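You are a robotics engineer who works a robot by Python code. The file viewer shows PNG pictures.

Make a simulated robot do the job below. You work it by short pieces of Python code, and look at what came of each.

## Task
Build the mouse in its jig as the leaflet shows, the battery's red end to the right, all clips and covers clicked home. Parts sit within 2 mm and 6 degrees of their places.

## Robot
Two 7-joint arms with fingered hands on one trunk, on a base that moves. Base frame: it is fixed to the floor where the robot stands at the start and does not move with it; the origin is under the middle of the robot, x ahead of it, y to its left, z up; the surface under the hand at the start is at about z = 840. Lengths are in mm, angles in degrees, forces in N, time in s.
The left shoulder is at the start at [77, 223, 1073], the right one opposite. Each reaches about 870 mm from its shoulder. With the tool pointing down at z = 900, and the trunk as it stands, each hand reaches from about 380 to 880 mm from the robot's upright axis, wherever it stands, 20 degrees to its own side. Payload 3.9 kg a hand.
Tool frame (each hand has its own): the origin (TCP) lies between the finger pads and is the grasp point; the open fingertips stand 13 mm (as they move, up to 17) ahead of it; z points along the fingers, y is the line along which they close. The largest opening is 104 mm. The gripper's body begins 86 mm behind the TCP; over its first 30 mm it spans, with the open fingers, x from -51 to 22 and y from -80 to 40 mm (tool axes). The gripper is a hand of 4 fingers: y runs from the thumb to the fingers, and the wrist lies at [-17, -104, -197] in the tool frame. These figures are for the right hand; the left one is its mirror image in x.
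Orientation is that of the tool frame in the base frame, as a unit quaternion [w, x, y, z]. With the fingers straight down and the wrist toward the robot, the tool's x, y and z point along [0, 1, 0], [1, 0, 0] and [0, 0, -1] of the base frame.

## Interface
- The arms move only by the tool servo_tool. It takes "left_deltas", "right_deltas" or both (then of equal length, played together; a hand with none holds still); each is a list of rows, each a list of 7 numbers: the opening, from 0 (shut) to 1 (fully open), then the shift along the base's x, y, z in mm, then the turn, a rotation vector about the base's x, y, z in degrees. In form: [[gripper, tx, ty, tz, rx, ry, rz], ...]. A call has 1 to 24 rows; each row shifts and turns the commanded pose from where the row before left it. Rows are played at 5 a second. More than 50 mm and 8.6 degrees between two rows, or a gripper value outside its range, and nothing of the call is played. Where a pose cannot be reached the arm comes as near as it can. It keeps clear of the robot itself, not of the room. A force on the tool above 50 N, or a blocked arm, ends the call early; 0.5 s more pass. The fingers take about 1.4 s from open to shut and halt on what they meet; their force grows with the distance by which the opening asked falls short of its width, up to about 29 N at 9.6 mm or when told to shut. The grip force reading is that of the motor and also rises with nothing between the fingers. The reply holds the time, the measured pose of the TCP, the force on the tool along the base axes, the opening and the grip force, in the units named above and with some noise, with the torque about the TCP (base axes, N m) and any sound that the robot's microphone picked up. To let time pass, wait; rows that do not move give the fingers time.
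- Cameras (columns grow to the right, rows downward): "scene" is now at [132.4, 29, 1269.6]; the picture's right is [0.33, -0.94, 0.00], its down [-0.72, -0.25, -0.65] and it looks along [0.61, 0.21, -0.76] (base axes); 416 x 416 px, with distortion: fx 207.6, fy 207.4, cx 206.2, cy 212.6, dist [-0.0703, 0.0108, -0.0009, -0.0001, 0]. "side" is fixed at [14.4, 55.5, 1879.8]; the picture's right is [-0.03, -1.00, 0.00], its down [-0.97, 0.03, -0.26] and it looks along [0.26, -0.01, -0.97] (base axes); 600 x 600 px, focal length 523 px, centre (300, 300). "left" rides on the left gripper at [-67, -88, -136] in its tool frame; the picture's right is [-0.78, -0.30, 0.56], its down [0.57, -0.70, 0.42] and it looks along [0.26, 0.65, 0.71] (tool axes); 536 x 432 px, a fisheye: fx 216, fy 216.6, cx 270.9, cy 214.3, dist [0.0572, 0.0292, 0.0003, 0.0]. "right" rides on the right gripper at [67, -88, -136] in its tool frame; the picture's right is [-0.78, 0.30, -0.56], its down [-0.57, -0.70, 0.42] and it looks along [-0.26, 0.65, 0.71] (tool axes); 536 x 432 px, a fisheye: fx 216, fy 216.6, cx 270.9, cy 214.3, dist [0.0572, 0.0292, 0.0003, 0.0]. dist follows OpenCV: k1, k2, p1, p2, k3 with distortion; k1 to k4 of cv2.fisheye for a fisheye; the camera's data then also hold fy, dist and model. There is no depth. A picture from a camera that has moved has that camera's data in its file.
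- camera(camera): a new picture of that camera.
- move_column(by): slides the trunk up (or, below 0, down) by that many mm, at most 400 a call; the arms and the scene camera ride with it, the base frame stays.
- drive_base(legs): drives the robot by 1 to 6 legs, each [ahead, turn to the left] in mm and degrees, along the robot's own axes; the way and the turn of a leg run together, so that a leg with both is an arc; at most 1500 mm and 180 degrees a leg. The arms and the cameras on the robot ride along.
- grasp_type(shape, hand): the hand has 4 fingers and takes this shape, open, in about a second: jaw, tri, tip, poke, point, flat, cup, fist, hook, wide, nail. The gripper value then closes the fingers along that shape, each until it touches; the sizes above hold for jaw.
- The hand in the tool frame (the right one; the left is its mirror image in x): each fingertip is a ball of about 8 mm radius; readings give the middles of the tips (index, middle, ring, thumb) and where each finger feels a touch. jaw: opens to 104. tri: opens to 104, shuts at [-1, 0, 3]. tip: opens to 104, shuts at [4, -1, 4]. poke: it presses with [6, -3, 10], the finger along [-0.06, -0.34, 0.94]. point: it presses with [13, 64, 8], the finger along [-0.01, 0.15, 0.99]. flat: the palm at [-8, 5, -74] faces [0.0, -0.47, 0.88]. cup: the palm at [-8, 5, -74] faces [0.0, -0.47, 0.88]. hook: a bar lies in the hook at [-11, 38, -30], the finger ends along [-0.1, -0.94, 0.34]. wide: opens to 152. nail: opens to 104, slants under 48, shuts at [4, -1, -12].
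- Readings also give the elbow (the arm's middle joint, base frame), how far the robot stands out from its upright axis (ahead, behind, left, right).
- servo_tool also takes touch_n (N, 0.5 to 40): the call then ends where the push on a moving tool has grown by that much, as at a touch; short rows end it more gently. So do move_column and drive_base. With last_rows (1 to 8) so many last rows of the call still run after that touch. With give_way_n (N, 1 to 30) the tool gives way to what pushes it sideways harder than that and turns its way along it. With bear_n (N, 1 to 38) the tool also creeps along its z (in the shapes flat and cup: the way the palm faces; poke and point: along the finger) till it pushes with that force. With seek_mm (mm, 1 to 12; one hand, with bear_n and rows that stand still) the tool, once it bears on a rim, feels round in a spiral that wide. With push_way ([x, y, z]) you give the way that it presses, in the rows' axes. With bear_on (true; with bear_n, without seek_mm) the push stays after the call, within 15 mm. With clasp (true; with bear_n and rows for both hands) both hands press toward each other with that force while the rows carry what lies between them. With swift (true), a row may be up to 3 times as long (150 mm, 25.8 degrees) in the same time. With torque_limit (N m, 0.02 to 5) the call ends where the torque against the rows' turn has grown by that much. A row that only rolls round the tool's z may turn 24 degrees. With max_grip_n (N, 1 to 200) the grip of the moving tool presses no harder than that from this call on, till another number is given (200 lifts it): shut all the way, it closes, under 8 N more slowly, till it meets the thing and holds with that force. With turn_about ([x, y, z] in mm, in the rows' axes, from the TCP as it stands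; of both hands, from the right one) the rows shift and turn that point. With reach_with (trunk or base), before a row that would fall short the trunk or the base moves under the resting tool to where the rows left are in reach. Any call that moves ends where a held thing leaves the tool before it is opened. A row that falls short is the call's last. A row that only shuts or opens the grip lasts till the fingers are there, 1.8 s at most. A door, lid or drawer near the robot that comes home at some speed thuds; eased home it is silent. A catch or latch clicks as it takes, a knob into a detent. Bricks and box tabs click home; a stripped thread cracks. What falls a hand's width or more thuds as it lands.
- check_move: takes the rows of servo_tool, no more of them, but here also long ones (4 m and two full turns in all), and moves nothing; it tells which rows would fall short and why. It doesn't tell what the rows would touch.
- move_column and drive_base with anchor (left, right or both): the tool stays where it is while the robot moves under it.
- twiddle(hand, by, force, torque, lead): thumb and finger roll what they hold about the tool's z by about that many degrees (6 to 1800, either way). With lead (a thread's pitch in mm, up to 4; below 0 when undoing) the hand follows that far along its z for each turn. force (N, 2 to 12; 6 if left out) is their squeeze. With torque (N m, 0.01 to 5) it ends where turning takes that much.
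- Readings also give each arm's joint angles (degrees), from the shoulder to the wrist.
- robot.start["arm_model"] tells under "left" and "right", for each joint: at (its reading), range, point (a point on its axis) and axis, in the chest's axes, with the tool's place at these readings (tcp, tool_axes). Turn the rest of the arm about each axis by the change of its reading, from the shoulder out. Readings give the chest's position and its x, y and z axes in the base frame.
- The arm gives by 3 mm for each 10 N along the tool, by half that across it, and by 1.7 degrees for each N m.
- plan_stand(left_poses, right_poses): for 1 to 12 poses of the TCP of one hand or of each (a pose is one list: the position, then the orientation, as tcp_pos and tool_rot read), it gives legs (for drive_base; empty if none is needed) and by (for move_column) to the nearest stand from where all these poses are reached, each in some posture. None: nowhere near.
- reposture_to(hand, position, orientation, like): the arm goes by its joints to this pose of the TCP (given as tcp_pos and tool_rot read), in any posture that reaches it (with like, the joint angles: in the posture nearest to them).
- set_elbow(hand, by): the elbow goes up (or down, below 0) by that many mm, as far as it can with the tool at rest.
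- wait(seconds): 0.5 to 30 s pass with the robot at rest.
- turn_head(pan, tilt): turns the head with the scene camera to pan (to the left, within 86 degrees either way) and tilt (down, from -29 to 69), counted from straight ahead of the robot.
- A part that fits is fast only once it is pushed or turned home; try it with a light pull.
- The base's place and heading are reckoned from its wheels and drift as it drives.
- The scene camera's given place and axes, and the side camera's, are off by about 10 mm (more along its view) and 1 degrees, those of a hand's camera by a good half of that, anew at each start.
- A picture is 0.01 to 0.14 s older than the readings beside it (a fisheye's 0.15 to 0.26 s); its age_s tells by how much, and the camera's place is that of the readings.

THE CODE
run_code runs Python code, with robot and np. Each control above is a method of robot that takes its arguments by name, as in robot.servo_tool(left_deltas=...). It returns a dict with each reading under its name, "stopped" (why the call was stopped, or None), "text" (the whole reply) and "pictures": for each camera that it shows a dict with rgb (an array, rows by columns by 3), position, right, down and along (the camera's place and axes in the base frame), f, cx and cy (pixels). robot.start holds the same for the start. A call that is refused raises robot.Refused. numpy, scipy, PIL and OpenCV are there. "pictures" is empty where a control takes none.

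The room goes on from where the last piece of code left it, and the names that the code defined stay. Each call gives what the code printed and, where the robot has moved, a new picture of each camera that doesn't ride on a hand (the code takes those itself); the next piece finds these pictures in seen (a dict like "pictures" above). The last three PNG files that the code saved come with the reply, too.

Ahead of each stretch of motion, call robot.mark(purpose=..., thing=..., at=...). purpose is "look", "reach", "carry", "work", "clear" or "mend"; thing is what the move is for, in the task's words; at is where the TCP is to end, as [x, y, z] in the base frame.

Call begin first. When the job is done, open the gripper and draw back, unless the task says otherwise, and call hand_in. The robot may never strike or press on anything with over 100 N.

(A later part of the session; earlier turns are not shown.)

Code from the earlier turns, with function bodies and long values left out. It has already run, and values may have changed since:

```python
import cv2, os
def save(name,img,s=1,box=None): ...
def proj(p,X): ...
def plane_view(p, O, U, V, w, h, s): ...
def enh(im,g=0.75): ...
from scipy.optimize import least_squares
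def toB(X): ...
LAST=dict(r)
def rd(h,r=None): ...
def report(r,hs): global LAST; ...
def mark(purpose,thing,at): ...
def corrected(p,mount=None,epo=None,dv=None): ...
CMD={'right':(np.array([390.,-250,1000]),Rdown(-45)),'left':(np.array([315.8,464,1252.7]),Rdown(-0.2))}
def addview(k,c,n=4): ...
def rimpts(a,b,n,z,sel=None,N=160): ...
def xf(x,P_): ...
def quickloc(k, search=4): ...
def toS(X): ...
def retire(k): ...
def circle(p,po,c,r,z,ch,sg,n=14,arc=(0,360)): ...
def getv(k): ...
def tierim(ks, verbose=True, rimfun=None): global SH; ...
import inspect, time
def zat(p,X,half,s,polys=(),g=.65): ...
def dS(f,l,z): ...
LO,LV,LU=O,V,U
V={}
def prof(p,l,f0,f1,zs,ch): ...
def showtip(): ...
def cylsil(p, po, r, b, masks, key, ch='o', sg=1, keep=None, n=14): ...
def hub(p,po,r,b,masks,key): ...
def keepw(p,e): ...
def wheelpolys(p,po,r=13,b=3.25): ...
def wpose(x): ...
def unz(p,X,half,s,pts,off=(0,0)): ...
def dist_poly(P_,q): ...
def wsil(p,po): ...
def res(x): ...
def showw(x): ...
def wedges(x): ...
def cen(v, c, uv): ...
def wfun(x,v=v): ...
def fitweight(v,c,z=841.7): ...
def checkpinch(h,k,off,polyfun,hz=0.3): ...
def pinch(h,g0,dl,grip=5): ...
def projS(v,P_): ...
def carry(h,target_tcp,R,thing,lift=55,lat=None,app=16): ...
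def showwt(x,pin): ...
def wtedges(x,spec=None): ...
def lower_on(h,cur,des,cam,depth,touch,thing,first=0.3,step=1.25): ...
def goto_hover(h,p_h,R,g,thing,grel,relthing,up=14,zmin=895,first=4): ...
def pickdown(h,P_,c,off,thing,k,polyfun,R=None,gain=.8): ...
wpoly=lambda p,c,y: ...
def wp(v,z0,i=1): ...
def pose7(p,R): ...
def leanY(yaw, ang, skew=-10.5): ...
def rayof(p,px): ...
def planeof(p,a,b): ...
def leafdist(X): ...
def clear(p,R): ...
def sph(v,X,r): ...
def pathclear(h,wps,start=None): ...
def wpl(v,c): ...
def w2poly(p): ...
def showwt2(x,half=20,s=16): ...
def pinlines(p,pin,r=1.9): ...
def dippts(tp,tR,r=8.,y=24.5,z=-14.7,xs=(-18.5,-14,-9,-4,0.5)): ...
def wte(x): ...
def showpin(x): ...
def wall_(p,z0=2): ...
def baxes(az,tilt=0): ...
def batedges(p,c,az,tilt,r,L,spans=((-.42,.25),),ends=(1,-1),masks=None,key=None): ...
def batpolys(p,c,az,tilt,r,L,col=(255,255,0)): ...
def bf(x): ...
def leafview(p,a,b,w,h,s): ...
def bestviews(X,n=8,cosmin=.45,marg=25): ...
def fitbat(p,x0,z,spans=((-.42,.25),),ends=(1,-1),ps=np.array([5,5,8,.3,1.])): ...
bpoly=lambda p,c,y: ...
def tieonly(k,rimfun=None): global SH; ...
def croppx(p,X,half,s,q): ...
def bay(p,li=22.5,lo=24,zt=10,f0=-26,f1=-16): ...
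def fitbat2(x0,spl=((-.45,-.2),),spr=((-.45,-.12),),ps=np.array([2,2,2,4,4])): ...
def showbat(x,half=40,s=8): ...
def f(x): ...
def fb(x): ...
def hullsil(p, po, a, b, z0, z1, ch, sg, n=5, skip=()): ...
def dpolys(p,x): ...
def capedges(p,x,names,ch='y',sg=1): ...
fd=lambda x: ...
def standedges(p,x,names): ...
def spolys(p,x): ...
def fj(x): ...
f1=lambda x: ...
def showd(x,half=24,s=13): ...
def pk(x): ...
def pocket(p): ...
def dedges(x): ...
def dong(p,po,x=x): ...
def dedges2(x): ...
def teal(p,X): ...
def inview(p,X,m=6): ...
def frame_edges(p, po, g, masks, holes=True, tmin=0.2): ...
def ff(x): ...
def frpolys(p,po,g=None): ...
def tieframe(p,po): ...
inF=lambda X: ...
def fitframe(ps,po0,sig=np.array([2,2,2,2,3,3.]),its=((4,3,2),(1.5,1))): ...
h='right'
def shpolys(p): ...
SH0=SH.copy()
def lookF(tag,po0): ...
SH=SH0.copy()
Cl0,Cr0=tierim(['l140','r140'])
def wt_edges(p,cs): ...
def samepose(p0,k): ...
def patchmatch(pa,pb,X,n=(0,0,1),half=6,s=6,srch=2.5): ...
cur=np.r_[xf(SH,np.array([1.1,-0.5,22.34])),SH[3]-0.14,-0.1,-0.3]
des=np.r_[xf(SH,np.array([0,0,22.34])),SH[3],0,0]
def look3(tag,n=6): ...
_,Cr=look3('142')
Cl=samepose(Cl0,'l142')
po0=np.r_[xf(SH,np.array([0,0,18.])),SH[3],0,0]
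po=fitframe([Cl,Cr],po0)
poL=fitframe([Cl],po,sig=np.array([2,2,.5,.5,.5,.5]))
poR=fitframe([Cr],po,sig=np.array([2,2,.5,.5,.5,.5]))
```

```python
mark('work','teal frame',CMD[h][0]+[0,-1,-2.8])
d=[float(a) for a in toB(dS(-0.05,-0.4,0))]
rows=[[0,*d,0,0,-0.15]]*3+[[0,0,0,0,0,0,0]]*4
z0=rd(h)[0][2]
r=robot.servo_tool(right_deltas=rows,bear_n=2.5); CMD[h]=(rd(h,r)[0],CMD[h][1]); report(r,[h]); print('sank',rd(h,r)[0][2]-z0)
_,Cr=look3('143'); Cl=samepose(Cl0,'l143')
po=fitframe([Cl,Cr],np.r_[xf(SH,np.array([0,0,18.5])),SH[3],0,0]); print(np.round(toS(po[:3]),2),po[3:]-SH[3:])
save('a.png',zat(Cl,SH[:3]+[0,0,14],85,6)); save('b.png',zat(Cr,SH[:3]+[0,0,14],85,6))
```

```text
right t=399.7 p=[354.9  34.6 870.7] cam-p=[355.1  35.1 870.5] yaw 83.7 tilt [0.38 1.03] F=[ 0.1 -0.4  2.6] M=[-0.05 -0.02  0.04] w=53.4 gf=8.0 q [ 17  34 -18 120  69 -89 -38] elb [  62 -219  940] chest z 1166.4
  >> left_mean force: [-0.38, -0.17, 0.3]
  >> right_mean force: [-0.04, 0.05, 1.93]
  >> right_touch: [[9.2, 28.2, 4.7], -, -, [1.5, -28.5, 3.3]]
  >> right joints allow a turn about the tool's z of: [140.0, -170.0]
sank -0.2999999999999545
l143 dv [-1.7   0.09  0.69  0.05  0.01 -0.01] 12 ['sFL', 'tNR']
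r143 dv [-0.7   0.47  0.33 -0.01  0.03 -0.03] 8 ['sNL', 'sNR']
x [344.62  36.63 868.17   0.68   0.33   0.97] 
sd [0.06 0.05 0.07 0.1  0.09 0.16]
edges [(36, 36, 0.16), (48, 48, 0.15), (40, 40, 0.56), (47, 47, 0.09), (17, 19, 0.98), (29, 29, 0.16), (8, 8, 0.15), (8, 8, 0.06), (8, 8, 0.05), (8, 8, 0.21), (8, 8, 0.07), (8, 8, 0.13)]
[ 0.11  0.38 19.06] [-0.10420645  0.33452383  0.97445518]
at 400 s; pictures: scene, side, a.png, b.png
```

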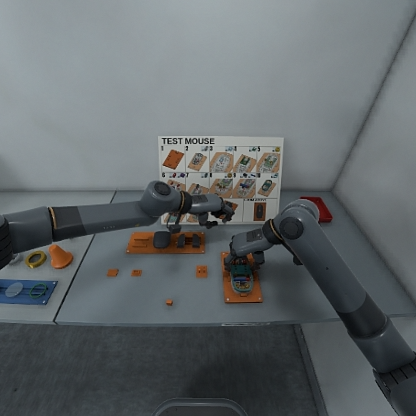

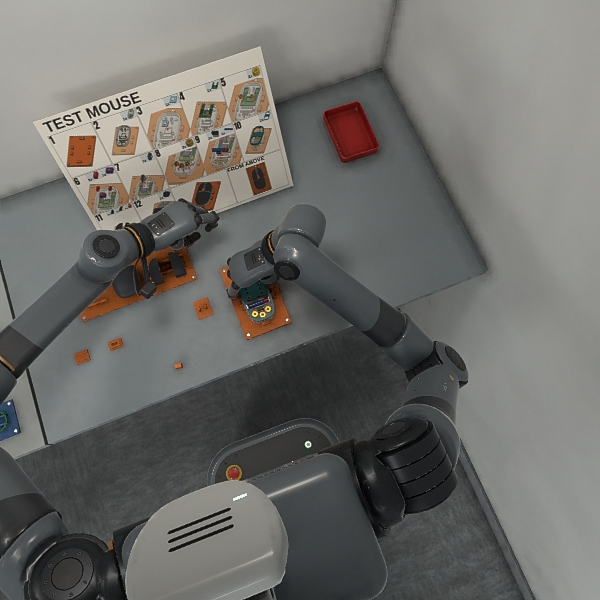

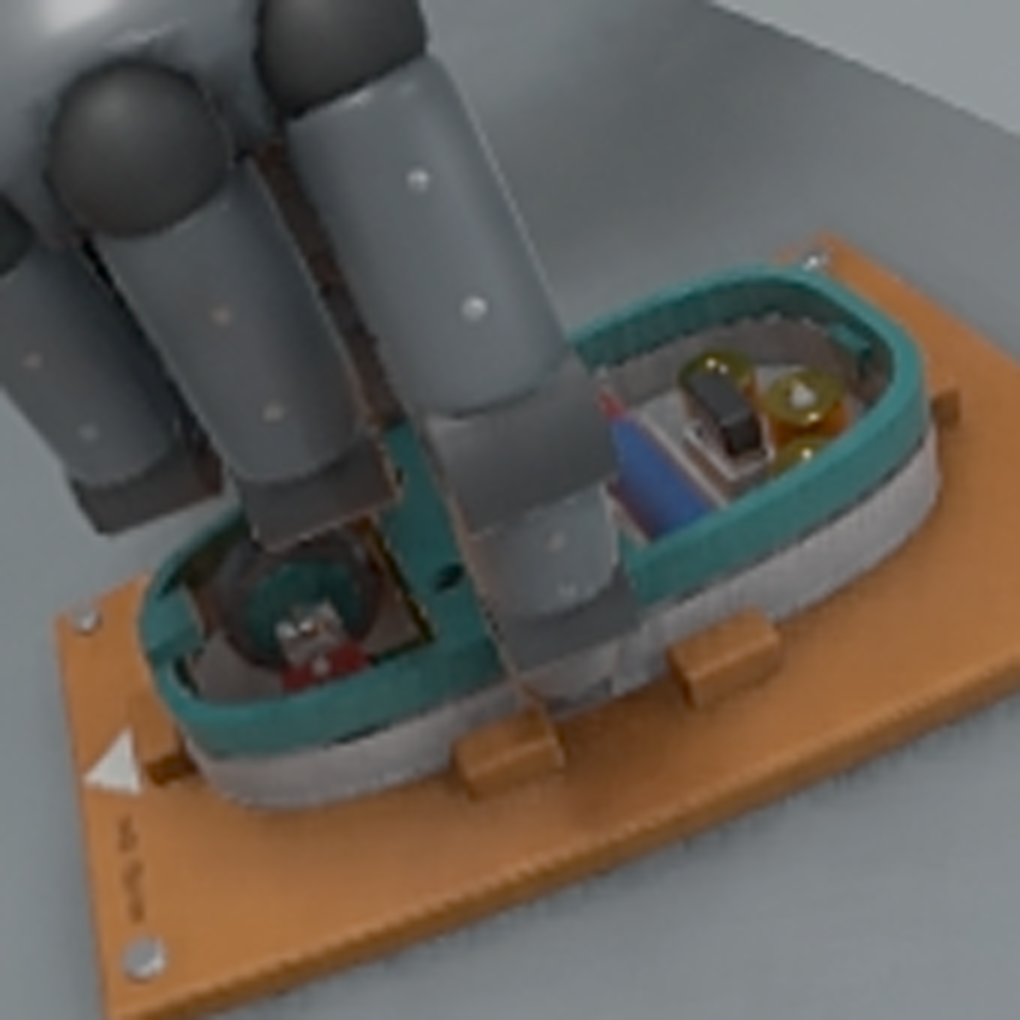

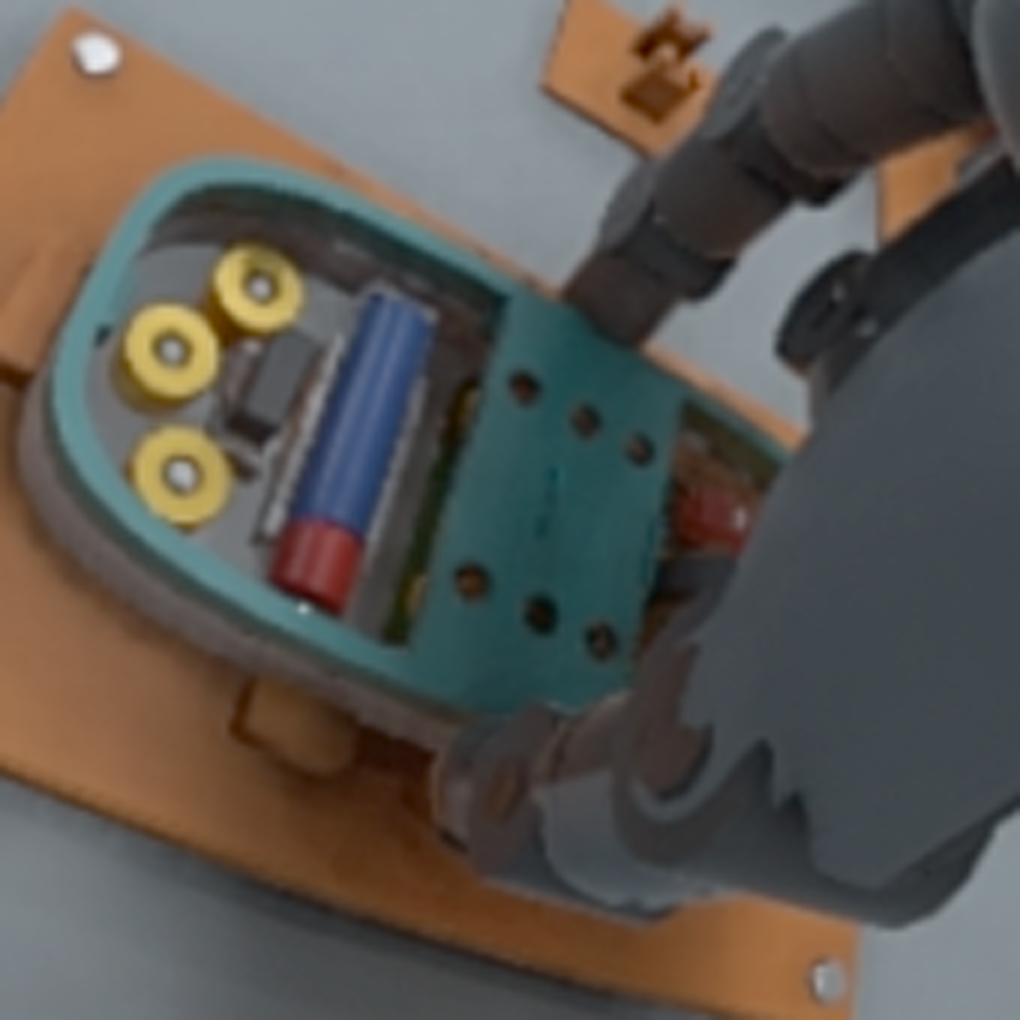

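```python
mark('work','teal frame',CMD[h][0]+[0,0,-2])
d=[float(a) for a in toB(dS(0,-0.2,0))]
rows=[[0,*d,0,0,0]]*2+[[0,0,0,0,0,0,0]]*5
z0=rd(h)[0][2]
r=robot.servo_tool(right_deltas=rows,bear_n=9); CMD[h]=(rd(h,r)[0],CMD[h][1]); report(r,[h]); print('sank',rd(h,r)[0][2]-z0)
_,Cr=look3('144'); Cl=samepose(Cl0,'l144')
po=fitframe([Cl,Cr],np.r_[xf(SH,np.array([0,0,18.])),SH[3],0,0]); print(np.round(toS(po[:3]),2),po[3:]-SH[3:])
save('a.png',zat(Cl,SH[:3]+[0,0,14],85,6)); save('b.png',zat(Cr,SH[:3]+[0,0,14],85,6))
```

```text
right t=401.2 p=[353.9  35.2 867.4] cam-p=[354.8  35.1 867.6] yaw 83.8 tilt [0.55 1.22] F=[ 0.1 -0.3  8. ] M=[-0.02  0.04  0.05] w=52.8 gf=7.8 q [ 16  34 -18 120  68 -89 -38] elb [  62 -222  939] chest z 1165.8
  >> left_mean force: [0.11, -0.03, -0.05]
  >> right_mean force: [0.05, 0.12, 6.97]
  >> right_touch: [[8.7, 29.3, 4.2], -, -, [-0.3, -29.0, 2.5]]
  >> right joints allow a turn about the tool's z of: [140.0, -170.0]
  >> heard: snap
sank -3.300000000000068
l144 dv [-1.02  0.65  1.22 -0.    0.05  0.09] 12 ['sFL', 'tNR']
r144 dv [-0.54  0.44  0.05 -0.07  0.06 -0.04] 7 ['sNL', 'sNR']
x [344.83  36.5  867.09   1.61   0.01   0.02] 
sd [0.06 0.05 0.06 0.1  0.09 0.16]
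edges [(36, 36, 0.34), (46, 46, 0.14), (40, 40, 0.41), (43, 44, 0.13), (25, 29, 0.38), (29, 29, 0.12), (8, 8, 0.14), (8, 8, 0.14), (8, 8, 0.15), (8, 8, 0.1), (8, 8, 0.1), (8, 8, 0.11)]
[ 0.31  0.24 17.98] [0.82993953 0.01280973 0.02364556]
at 401 s; pictures: scene, side, a.png, b.png
```

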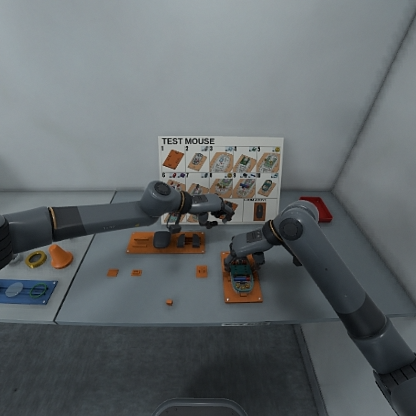

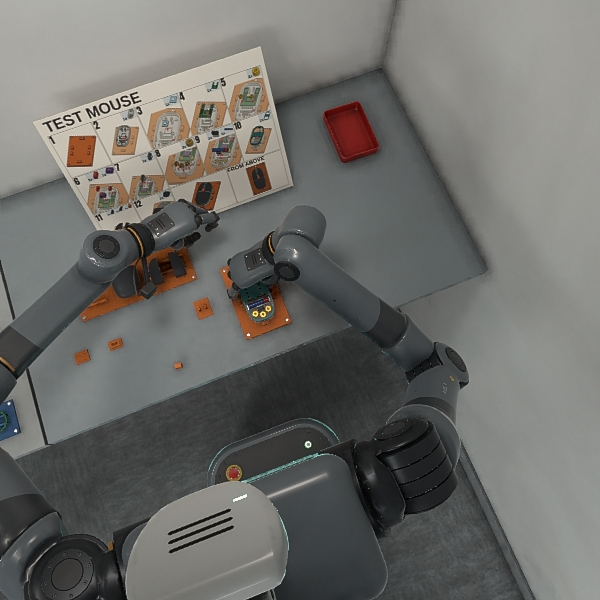

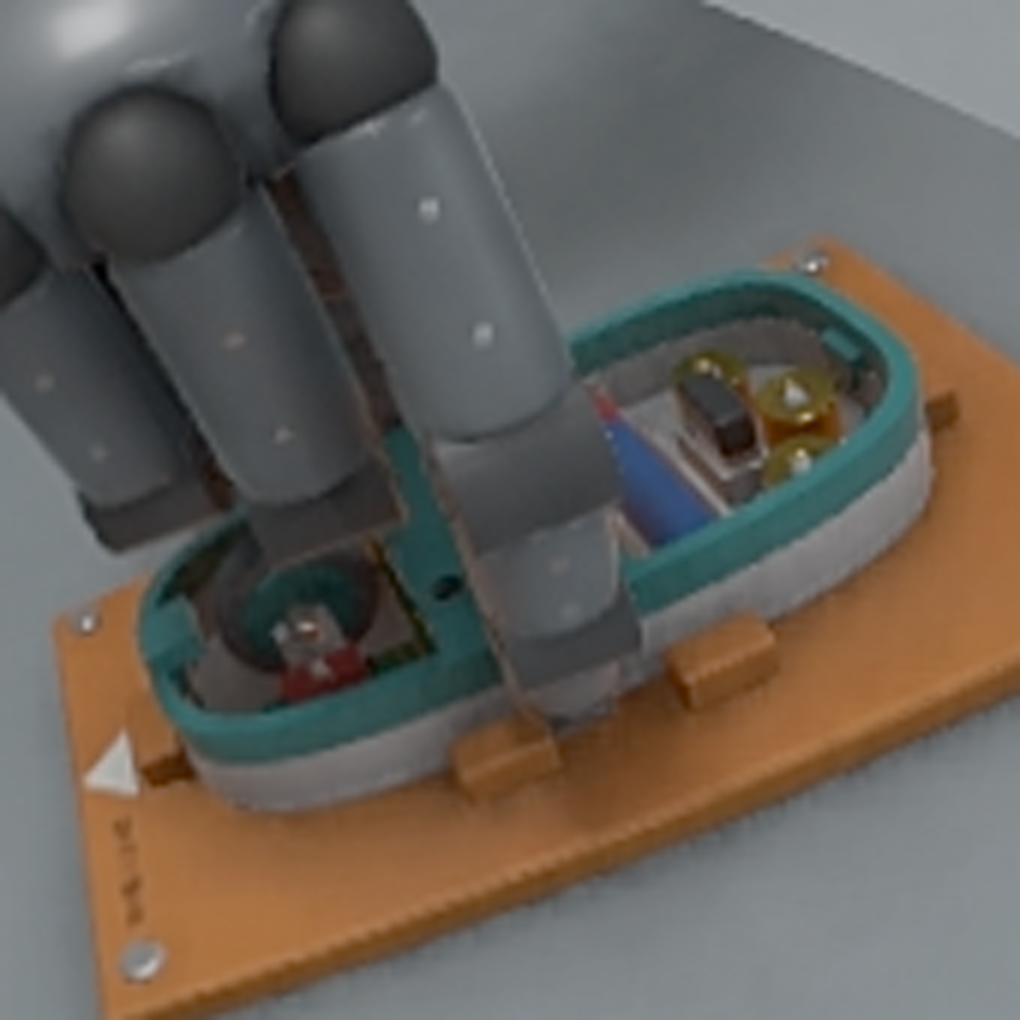

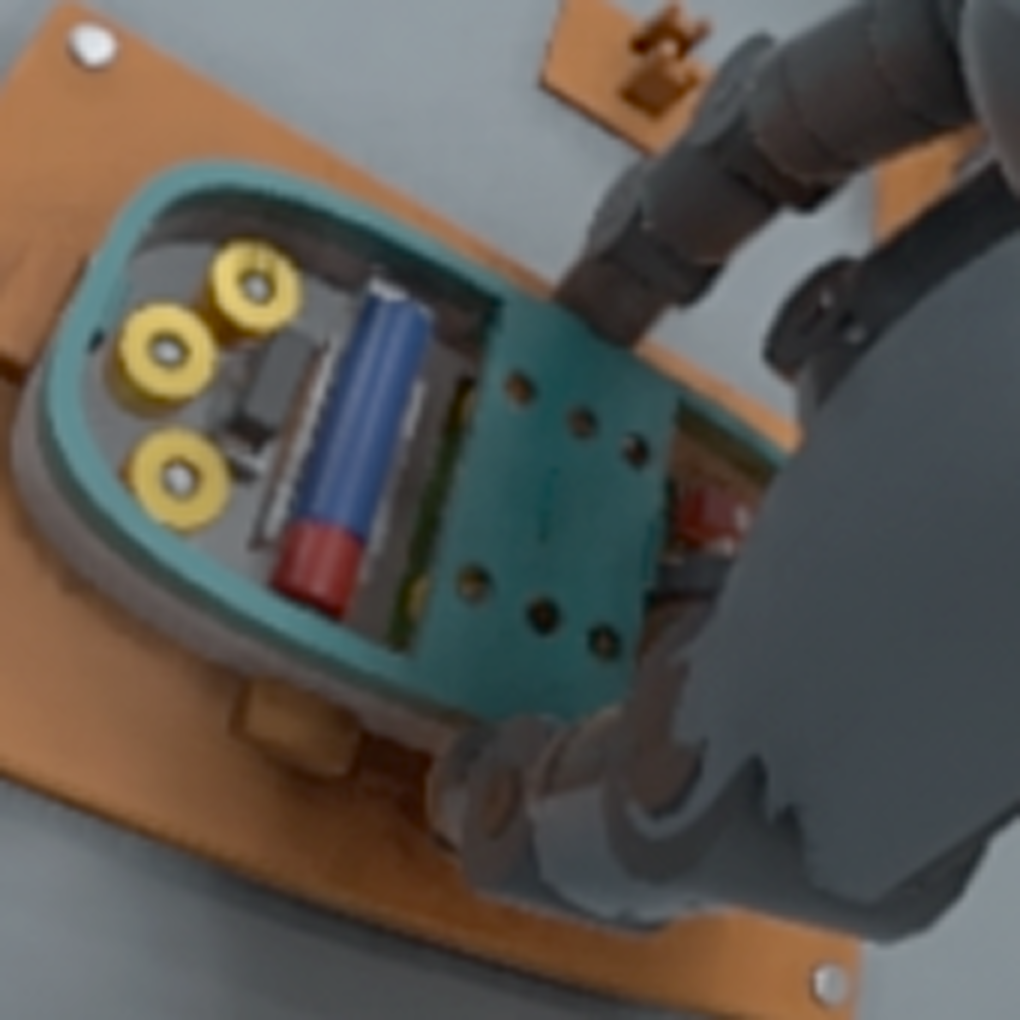

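```python
Cl,Cr=[corrected(getv(k)) for k in ('l144','r144')]
po=fitframe([Cl,Cr],po); print(np.round(toS(po[:3]),2),po[3:]-SH[3:])
def unroll(p,po,sel,z0=-22,z1=6,s=10,a=60.1,b=29.1,n=3.57):
    q=rimpts(a,b,n,0,N=1000)[0]; q=q[sel(q[:,0],q[:,1])]
    zs=np.arange(z1,z0,-1/s); X=q[None]+zs[:,None,None]*[0,0,1.]
    uv=proj(p,xf(po,X.reshape(-1,3))).reshape(X.shape[0],-1,2).astype(np.float32)
    im=enh(cv2.remap(p['rgb'],uv[...,0],uv[...,1],cv2.INTER_CUBIC),.6); im=cv2.resize(im,None,fx=2.4,fy=1).copy()
    for z in (0,-6,-12,-18):
        r_=int((z1-z)*s)
        for x in range(0,im.shape[1],40): cv2.line(im,(x,r_),(x+6,r_),(255,255,0),1)
    return im
a=unroll(Cl,po,lambda f,l:l>3); b=unroll(Cr,po,lambda f,l:l<-3); w=min(a.shape[1],b.shape[1])
save('a.png',np.vstack([a[:,:w],b[:,:w]]))
```

```text
x [344.67  36.19 867.54   1.55   0.03  -0.19] 
sd [0.06 0.05 0.06 0.1  0.09 0.15]
edges [(36, 36, 0.24), (46, 46, 0.13), (39, 39, 0.48), (43, 43, 0.02), (25, 28, 0.24), (29, 29, 0.11), (8, 8, 0.14), (8, 8, 0.14), (8, 8, 0.14), (8, 8, 0.13), (8, 8, 0.13), (8, 8, 0.12)]
[ 0.15 -0.06 18.43] [ 0.76603585  0.02581485 -0.18942379]
at 401 s; pictures: a.png
```

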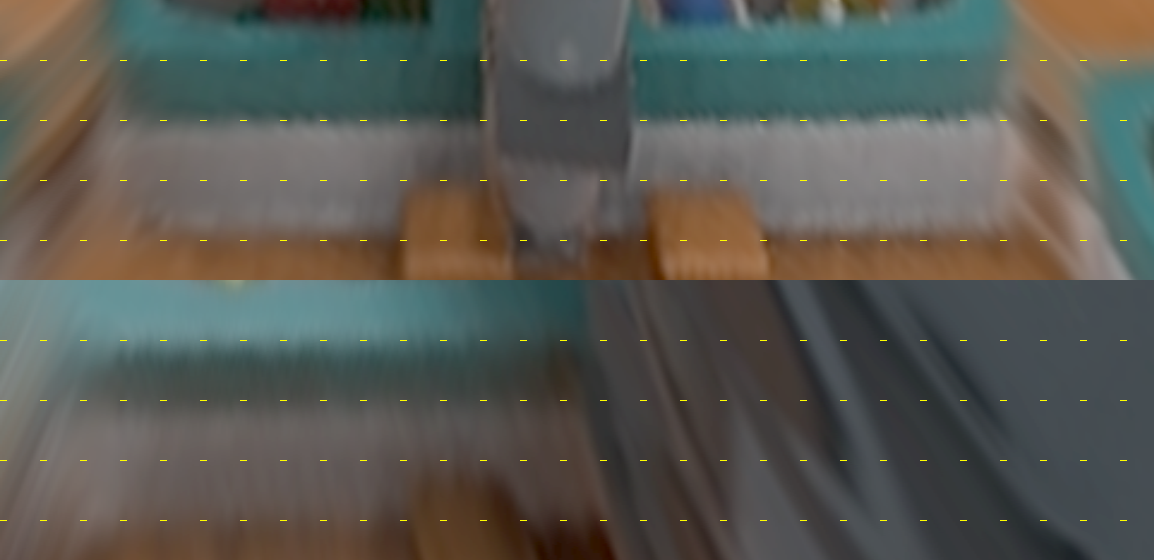

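```python
XB=np.array([468,190,858.]); print(bestviews(XB,14,marg=40))
ims=[zat(corrected(getv(k)),XB,75,4,g=.55) for k in ('l27','l26','l1','r57','l85','r62')]
save('a.png',np.vstack([np.hstack(ims[:3]),np.hstack(ims[3:])]))
save('b.png',enh(Cl['rgb'],.7),2)
```

```text
[(180, 'l27', [368, 262, 989]), (200, 'l26', [368, 260, 1017]), (216, 'l1', [447, 236, 1068]), (220, 'r57', [318, 96, 988]), (235, 'l85', [336, 343, 977]), (241, 'r62', [278, 110, 983]), (249, 'l75', [263, 220, 997]), (249, 'r70', [293, 96, 1008]), (265, 'r118', [250, 106, 983]), (278, 'r123', [246, 81, 984]), (300, 'l13', [222, 121, 1016]), (325, 'r84', [286, -55, 968]), (328, 'r142', [283, -42, 997]), (335, 'l125', [260, 418, 989])]
at 401 s; pictures: a.png, b.png
```

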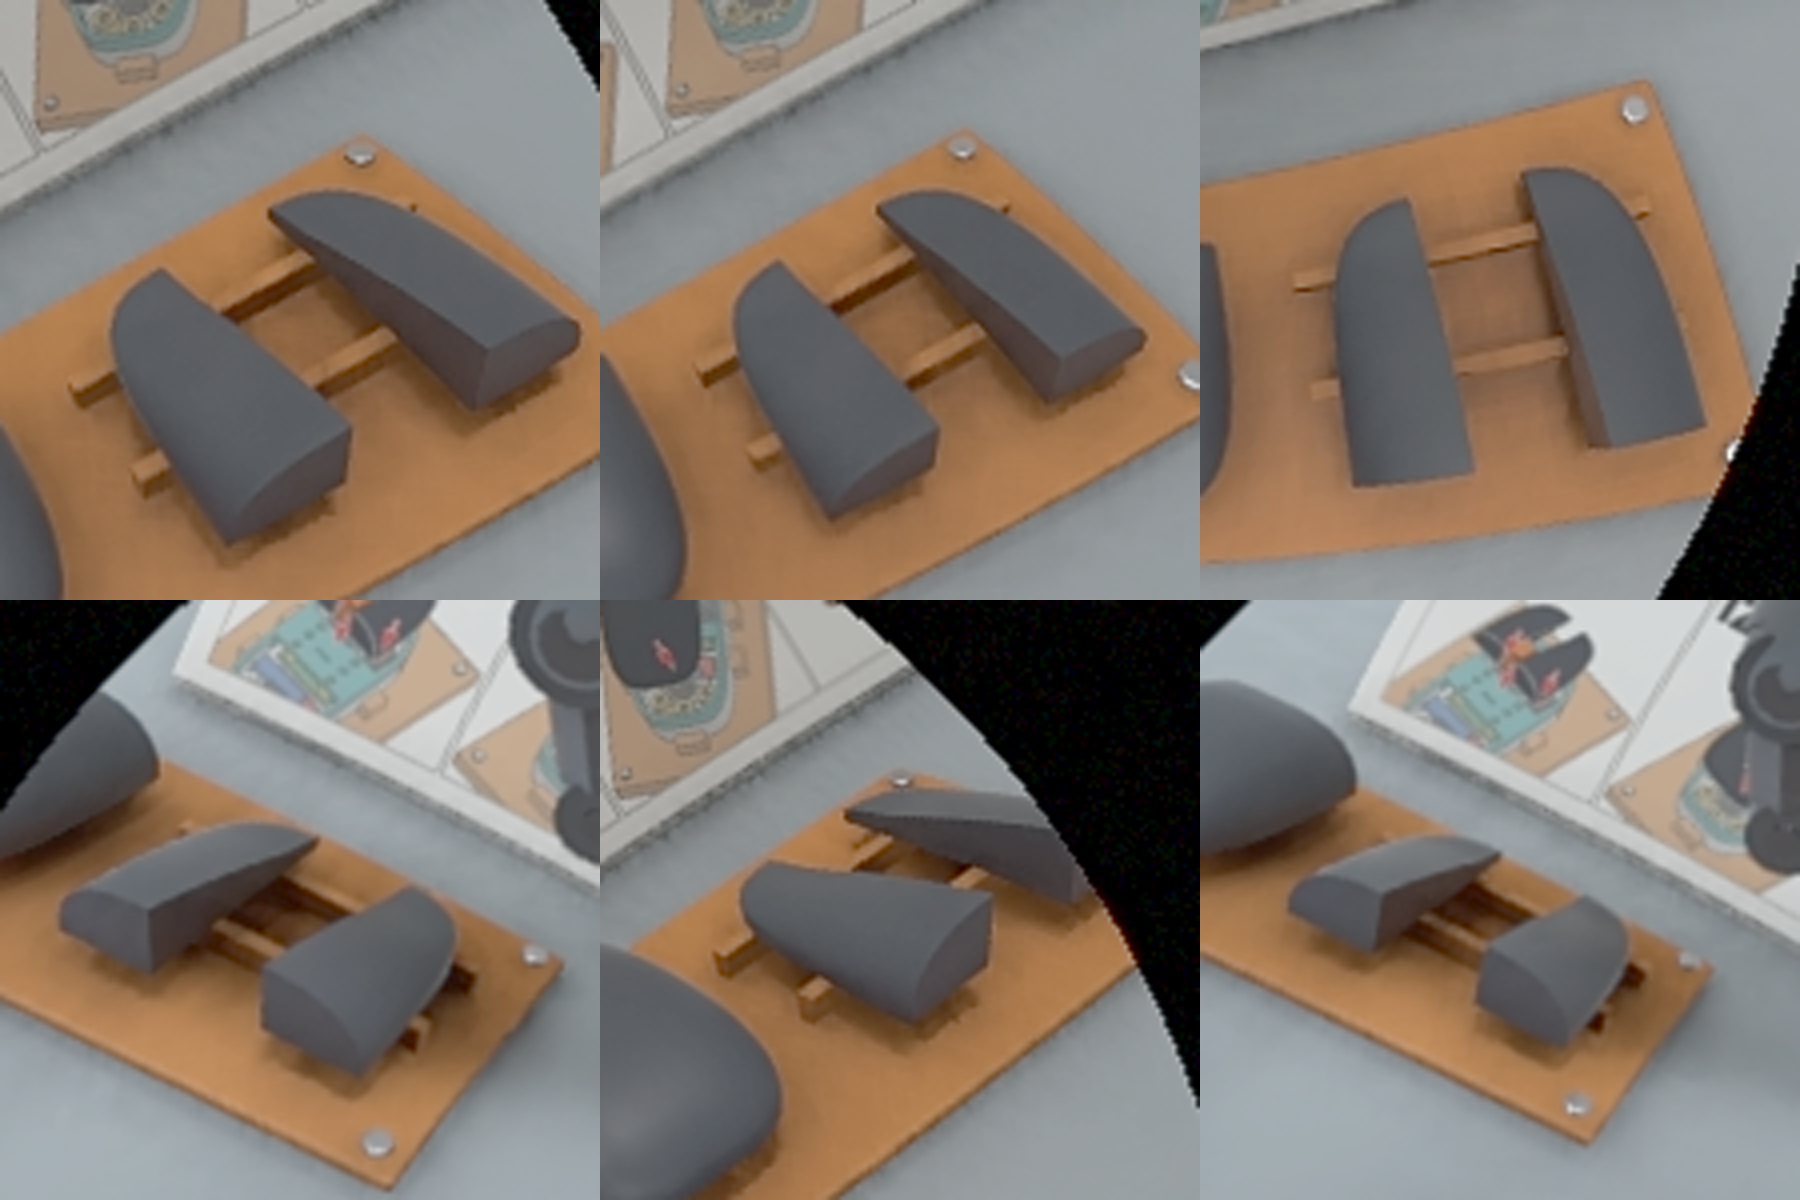

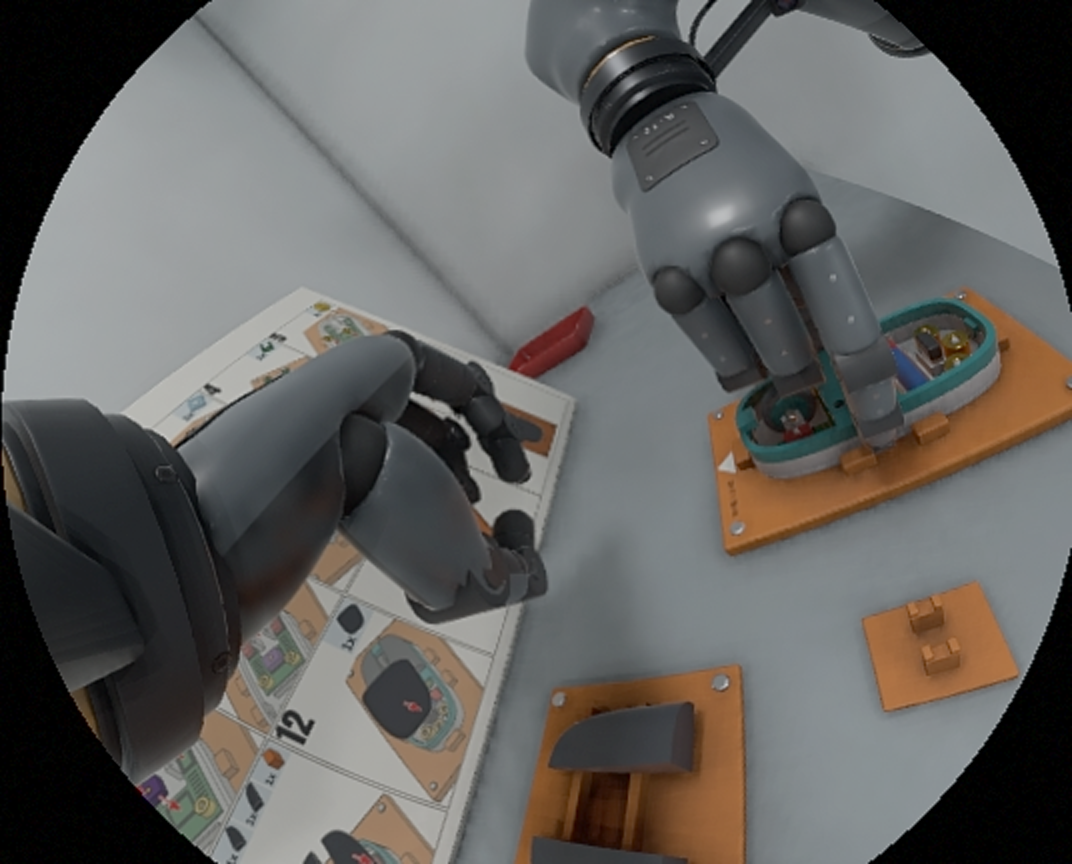

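```python
def unz(p,X,half,s,uv):
    c_=np.round(proj(p,np.asarray(X,float))).astype(int); c_=np.clip(c_,half,[535-half,431-half]); return (np.array(uv,float)+.5)/s-.5+c_-half
PV={k:corrected(getv(k)) for k in ('l27','l26','l1','r57','l85','r62','l75','l144')}
def triN(obs,X0):
    s=least_squares(lambda X:np.concatenate([proj(p,X)-u for p,u in obs]),np.array(X0,float)); return s.x,np.round(np.abs(s.fun).max(),2)
O={'R_RIT':{'l27':(487,349),'l26':(460,357),'l1':(413,446),'r57':(265,366),'r62':(279,357)},
'R_RIB':{'l27':(474,408),'l26':(453,402),'r57':(263,428),'r62':(278,402)},
'R_ROB':{'r57':(361,478),'r62':(367,447),'l1':(506,425)},
'R_NT':{'l27':(271,208),'l26':(278,206),'l1':(322,173),'r57':(410,286),'r62':(383,294)},
'L_RIT':{'l27':(352,429),'l26':(339,427),'l1':(275,470),'r57':(149,309),'l85':(392,296),'r62':(181,292)},
'L_RIB':{'l27':(346,481),'l26':(335,466),'r57':(151,374),'l85':(388,362),'r62':(177,352)},
'L_ROB':{'l27':(229,545),'l26':(232,521),'l1':(154,487),'r57':(60,328),'l85':(312,423)},
'L_NT':{'l27':(162,268),'l26':(179,260),'l1':(207,198),'r57':(316,238),'r62':(299,251),'l85':(170,261)}}
BC={}
for n,o in O.items():
    BC[n],e=triN([(PV[k],unz(PV[k],XB,75,4,u)) for k,u in o.items()],XB); print(n,np.round(BC[n],1),e)
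```

```text
R_RIT [436.6 177.  866.3] 2.08
R_RIB [436.2 176.5 852.3] 0.54
R_ROB [436.5 153.3 852.7] 0.54
R_NT [494.5 178.5 854.9] 0.62
L_RIT [435.9 203.6 866.6] 1.45
L_RIB [435.8 203.3 851.6] 1.12
L_ROB [435.1 226.4 851.5] 1.64
L_NT [494.4 205.  854.3] 0.9
at 401 s; pictures: none, as the robot has not moved
```

```python
def gridview(p,O,U,W,w,h,s,g=.5,grid=5):
    # O: lower-left origin shown with 5 mm margin
    U=np.array(U,float); W=np.array(W,float); c=np.array(O,float)+U*(w/2-5)+W*(h/2-5)
    im=enh(plane_view(p,c,U,W,w,h,s),g).copy()
    for a in np.arange(0,w-5,grid):
        for b in np.arange(0,h-5,grid): cv2.drawMarker(im,(int(round((a+5)*s-.5)),int(round((h-5-b)*s-.5))),(255,255,0),cv2.MARKER_CROSS,5,1)
    return im
yw=1.6; Fv=np.array([np.cos(np.radians(yw)),np.sin(np.radians(yw)),0]); Lv=np.array([-Fv[1],Fv[0],0]); Zv=np.array([0,0,1.])
oR=np.array([436.3,176.7,852.1]); oL=np.array([435.8,203.4,852.1])
row1=np.hstack([gridview(PV[k],o,s_*Lv,Zv,35,25,12) for k,o,s_ in (('r57',oR,-1),('r62',oR,-1),('r57',oL,1),('l85',oL,1))])
row2=np.hstack([gridview(PV[k],o,Fv,Zv,70,25,12) for k,o in (('l27',oR),('r57',oL))])
row3=np.hstack([gridview(PV[k],o,Fv,Zv,70,25,12) for k,o in (('l85',oR),('r62',oL))])
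save('a.png',np.vstack([row1,row2,row3]))
save('b.png',np.hstack([gridview(PV['l1'],o+[0,0,1],Fv,s_*Lv,70,35,12) for o,s_ in ((oR,-1),(oL,1))]))
```

```text
at 401 s; pictures: a.png, b.png
```

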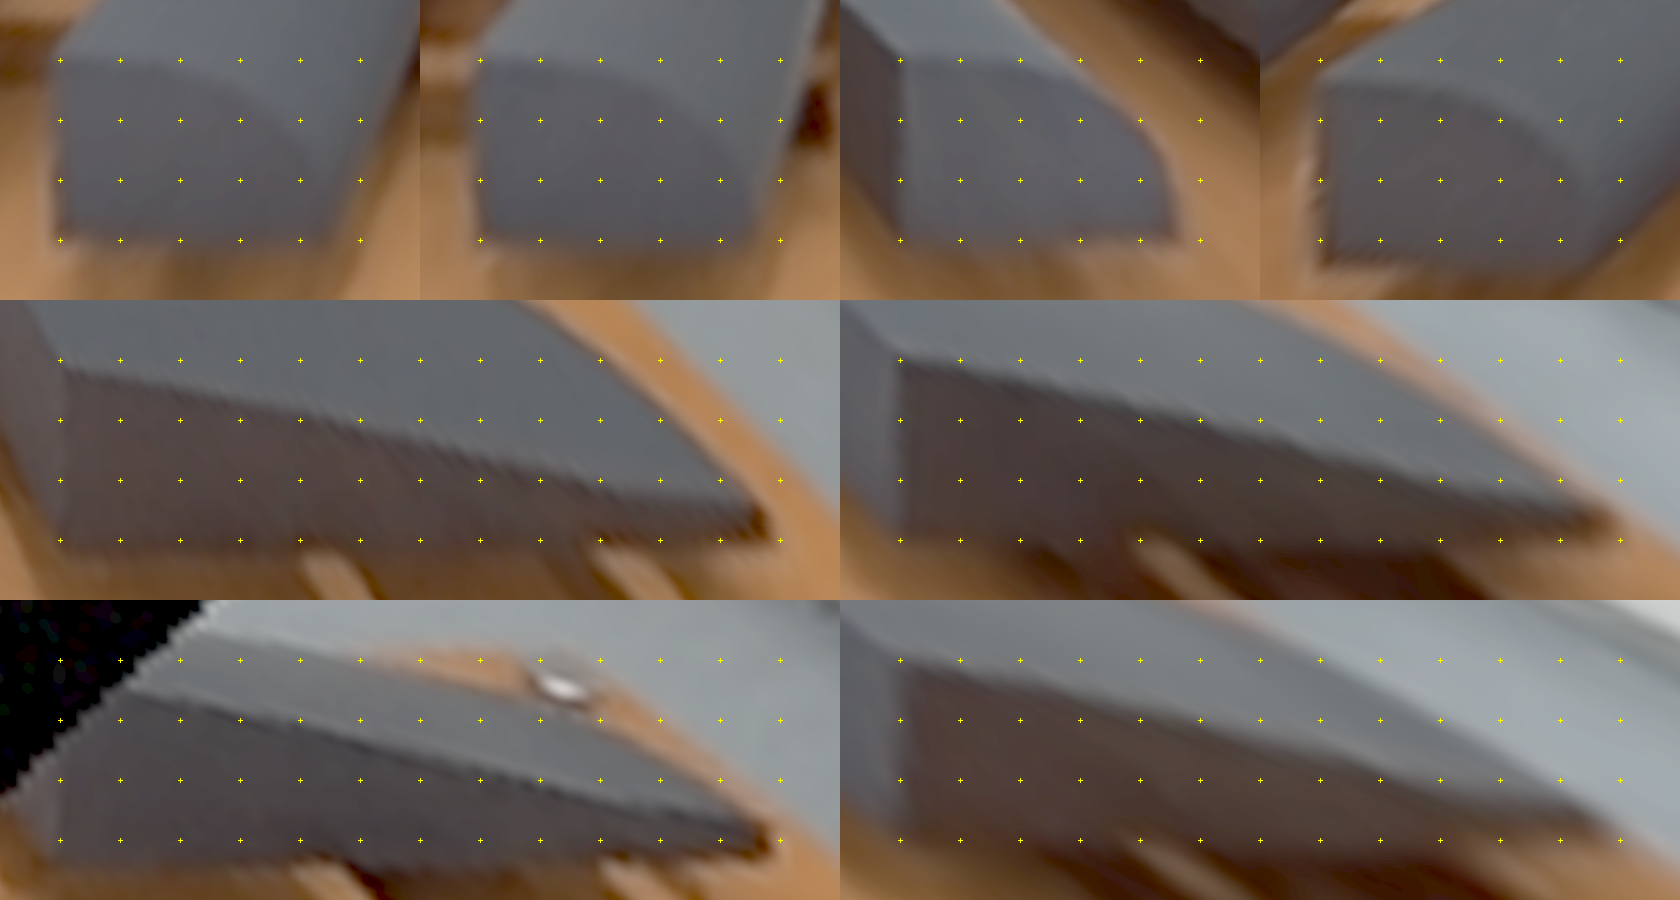

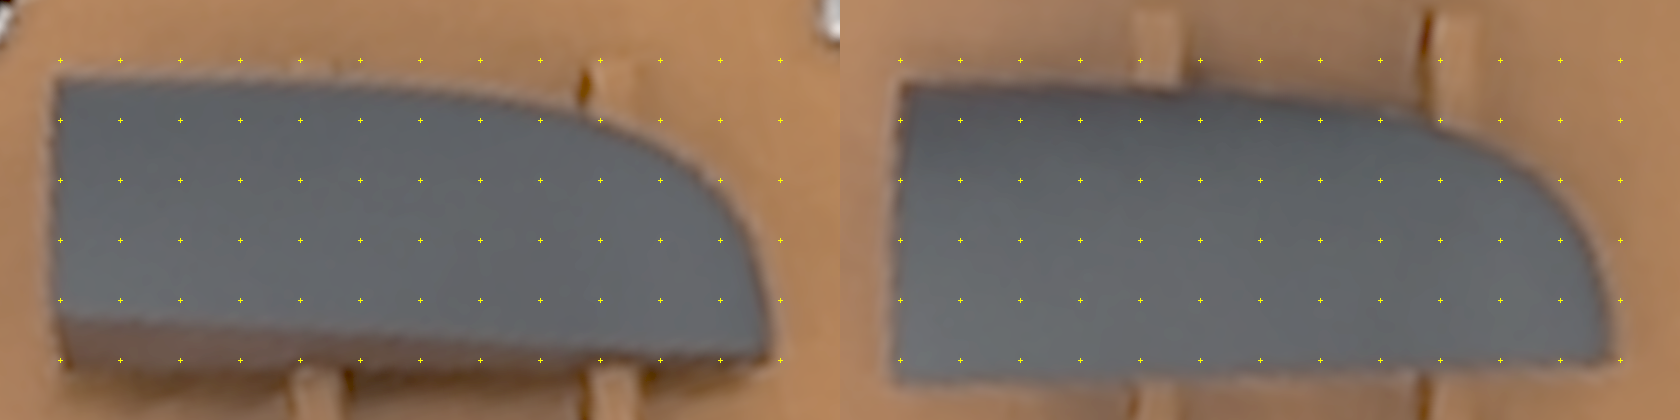

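```python
XR=np.array([438,190,850.])
c=[]
for k in list(V):
    p=corrected(getv(k)); d=XR-p['position']
    if d@p['along']>.3*np.linalg.norm(d) and d[0]>0:
        u=proj(p,XR)
        if 30<u[0]<p['rgb'].shape[1]-30 and 30<u[1]<p['rgb'].shape[0]-30: c.append((round(np.degrees(np.arctan2(-d[2],d[0]))),round(np.linalg.norm(d)),k))
print(sorted(c)[:40])
ks=['r123','r118','l75','l125','r62','l13','l82','l27']
ims=[]
for k in ks:
    im=gridview(corrected(getv(k)),oR+Lv*58-[0,0,12],-Lv,Zv,90,35,9,g=.6); cv2.putText(im,k,(5,20),0,.7,(255,255,255),2); ims.append(im)
save('a.png',np.vstack([np.hstack(ims[i:i+2]) for i in range(0,8,2)]))
Xl=LO-170*LU+35*LV; print(bestviews(Xl,8,marg=30))
ims=[enh(leafview(corrected(getv(k)),-165,42,100,100,8),.7) for _,k,_ in bestviews(Xl,4,marg=30)]
save('b.png',np.vstack([np.hstack(ims[:2]),np.hstack(ims[2:4])]))
```

```text
[(27, 363, 'l109'), (28, 363, 'l108'), (28, 365, 'l107'), (31, 370, 'l110'), (32, 356, 'l94'), (32, 370, 'l106'), (32, 371, 'l104'), (32, 371, 'l105'), (32, 556, 'r54'), (33, 345, 'l87'), (33, 348, 'l86'), (33, 360, 'l93'), (33, 372, 'l103'), (34, 362, 'l102'), (34, 372, 'r124'), (34, 372, 'r127'), (34, 372, 'r128'), (34, 372, 'r129'), (34, 372, 'r130'), (34, 372, 'r131'), (34, 372, 'r132'), (34, 372, 'r133'), (34, 372, 'r134'), (34, 372, 'r135'), (34, 372, 'r136'), (35, 245, 'r118'), (35, 246, 'r119'), (35, 248, 'r117'), (35, 248, 'r121'), (35, 259, 'r123'), (35, 264, 'r122'), (36, 249, 'r120'), (36, 560, 'r53'), (37, 224, 'r61'), (38, 227, 'r65'), (38, 228, 'r60'), (38, 312, 'r84'), (38, 321, 'l125'), (39, 227, 'r64'), (40, 222, 'r62')]
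[(122, 'l100', [537, 319, 976]), (190, 'l98', [465, 423, 882]), (198, 'l89', [423, 342, 977]), (236, 'l1', [447, 236, 1068]), (237, 'l27', [368, 262, 989]), (252, 'l26', [368, 260, 1017]), (271, 'l85', [336, 343, 977]), (338, 'l75', [263, 220, 997])]
at 401 s; pictures: a.png, b.png
```

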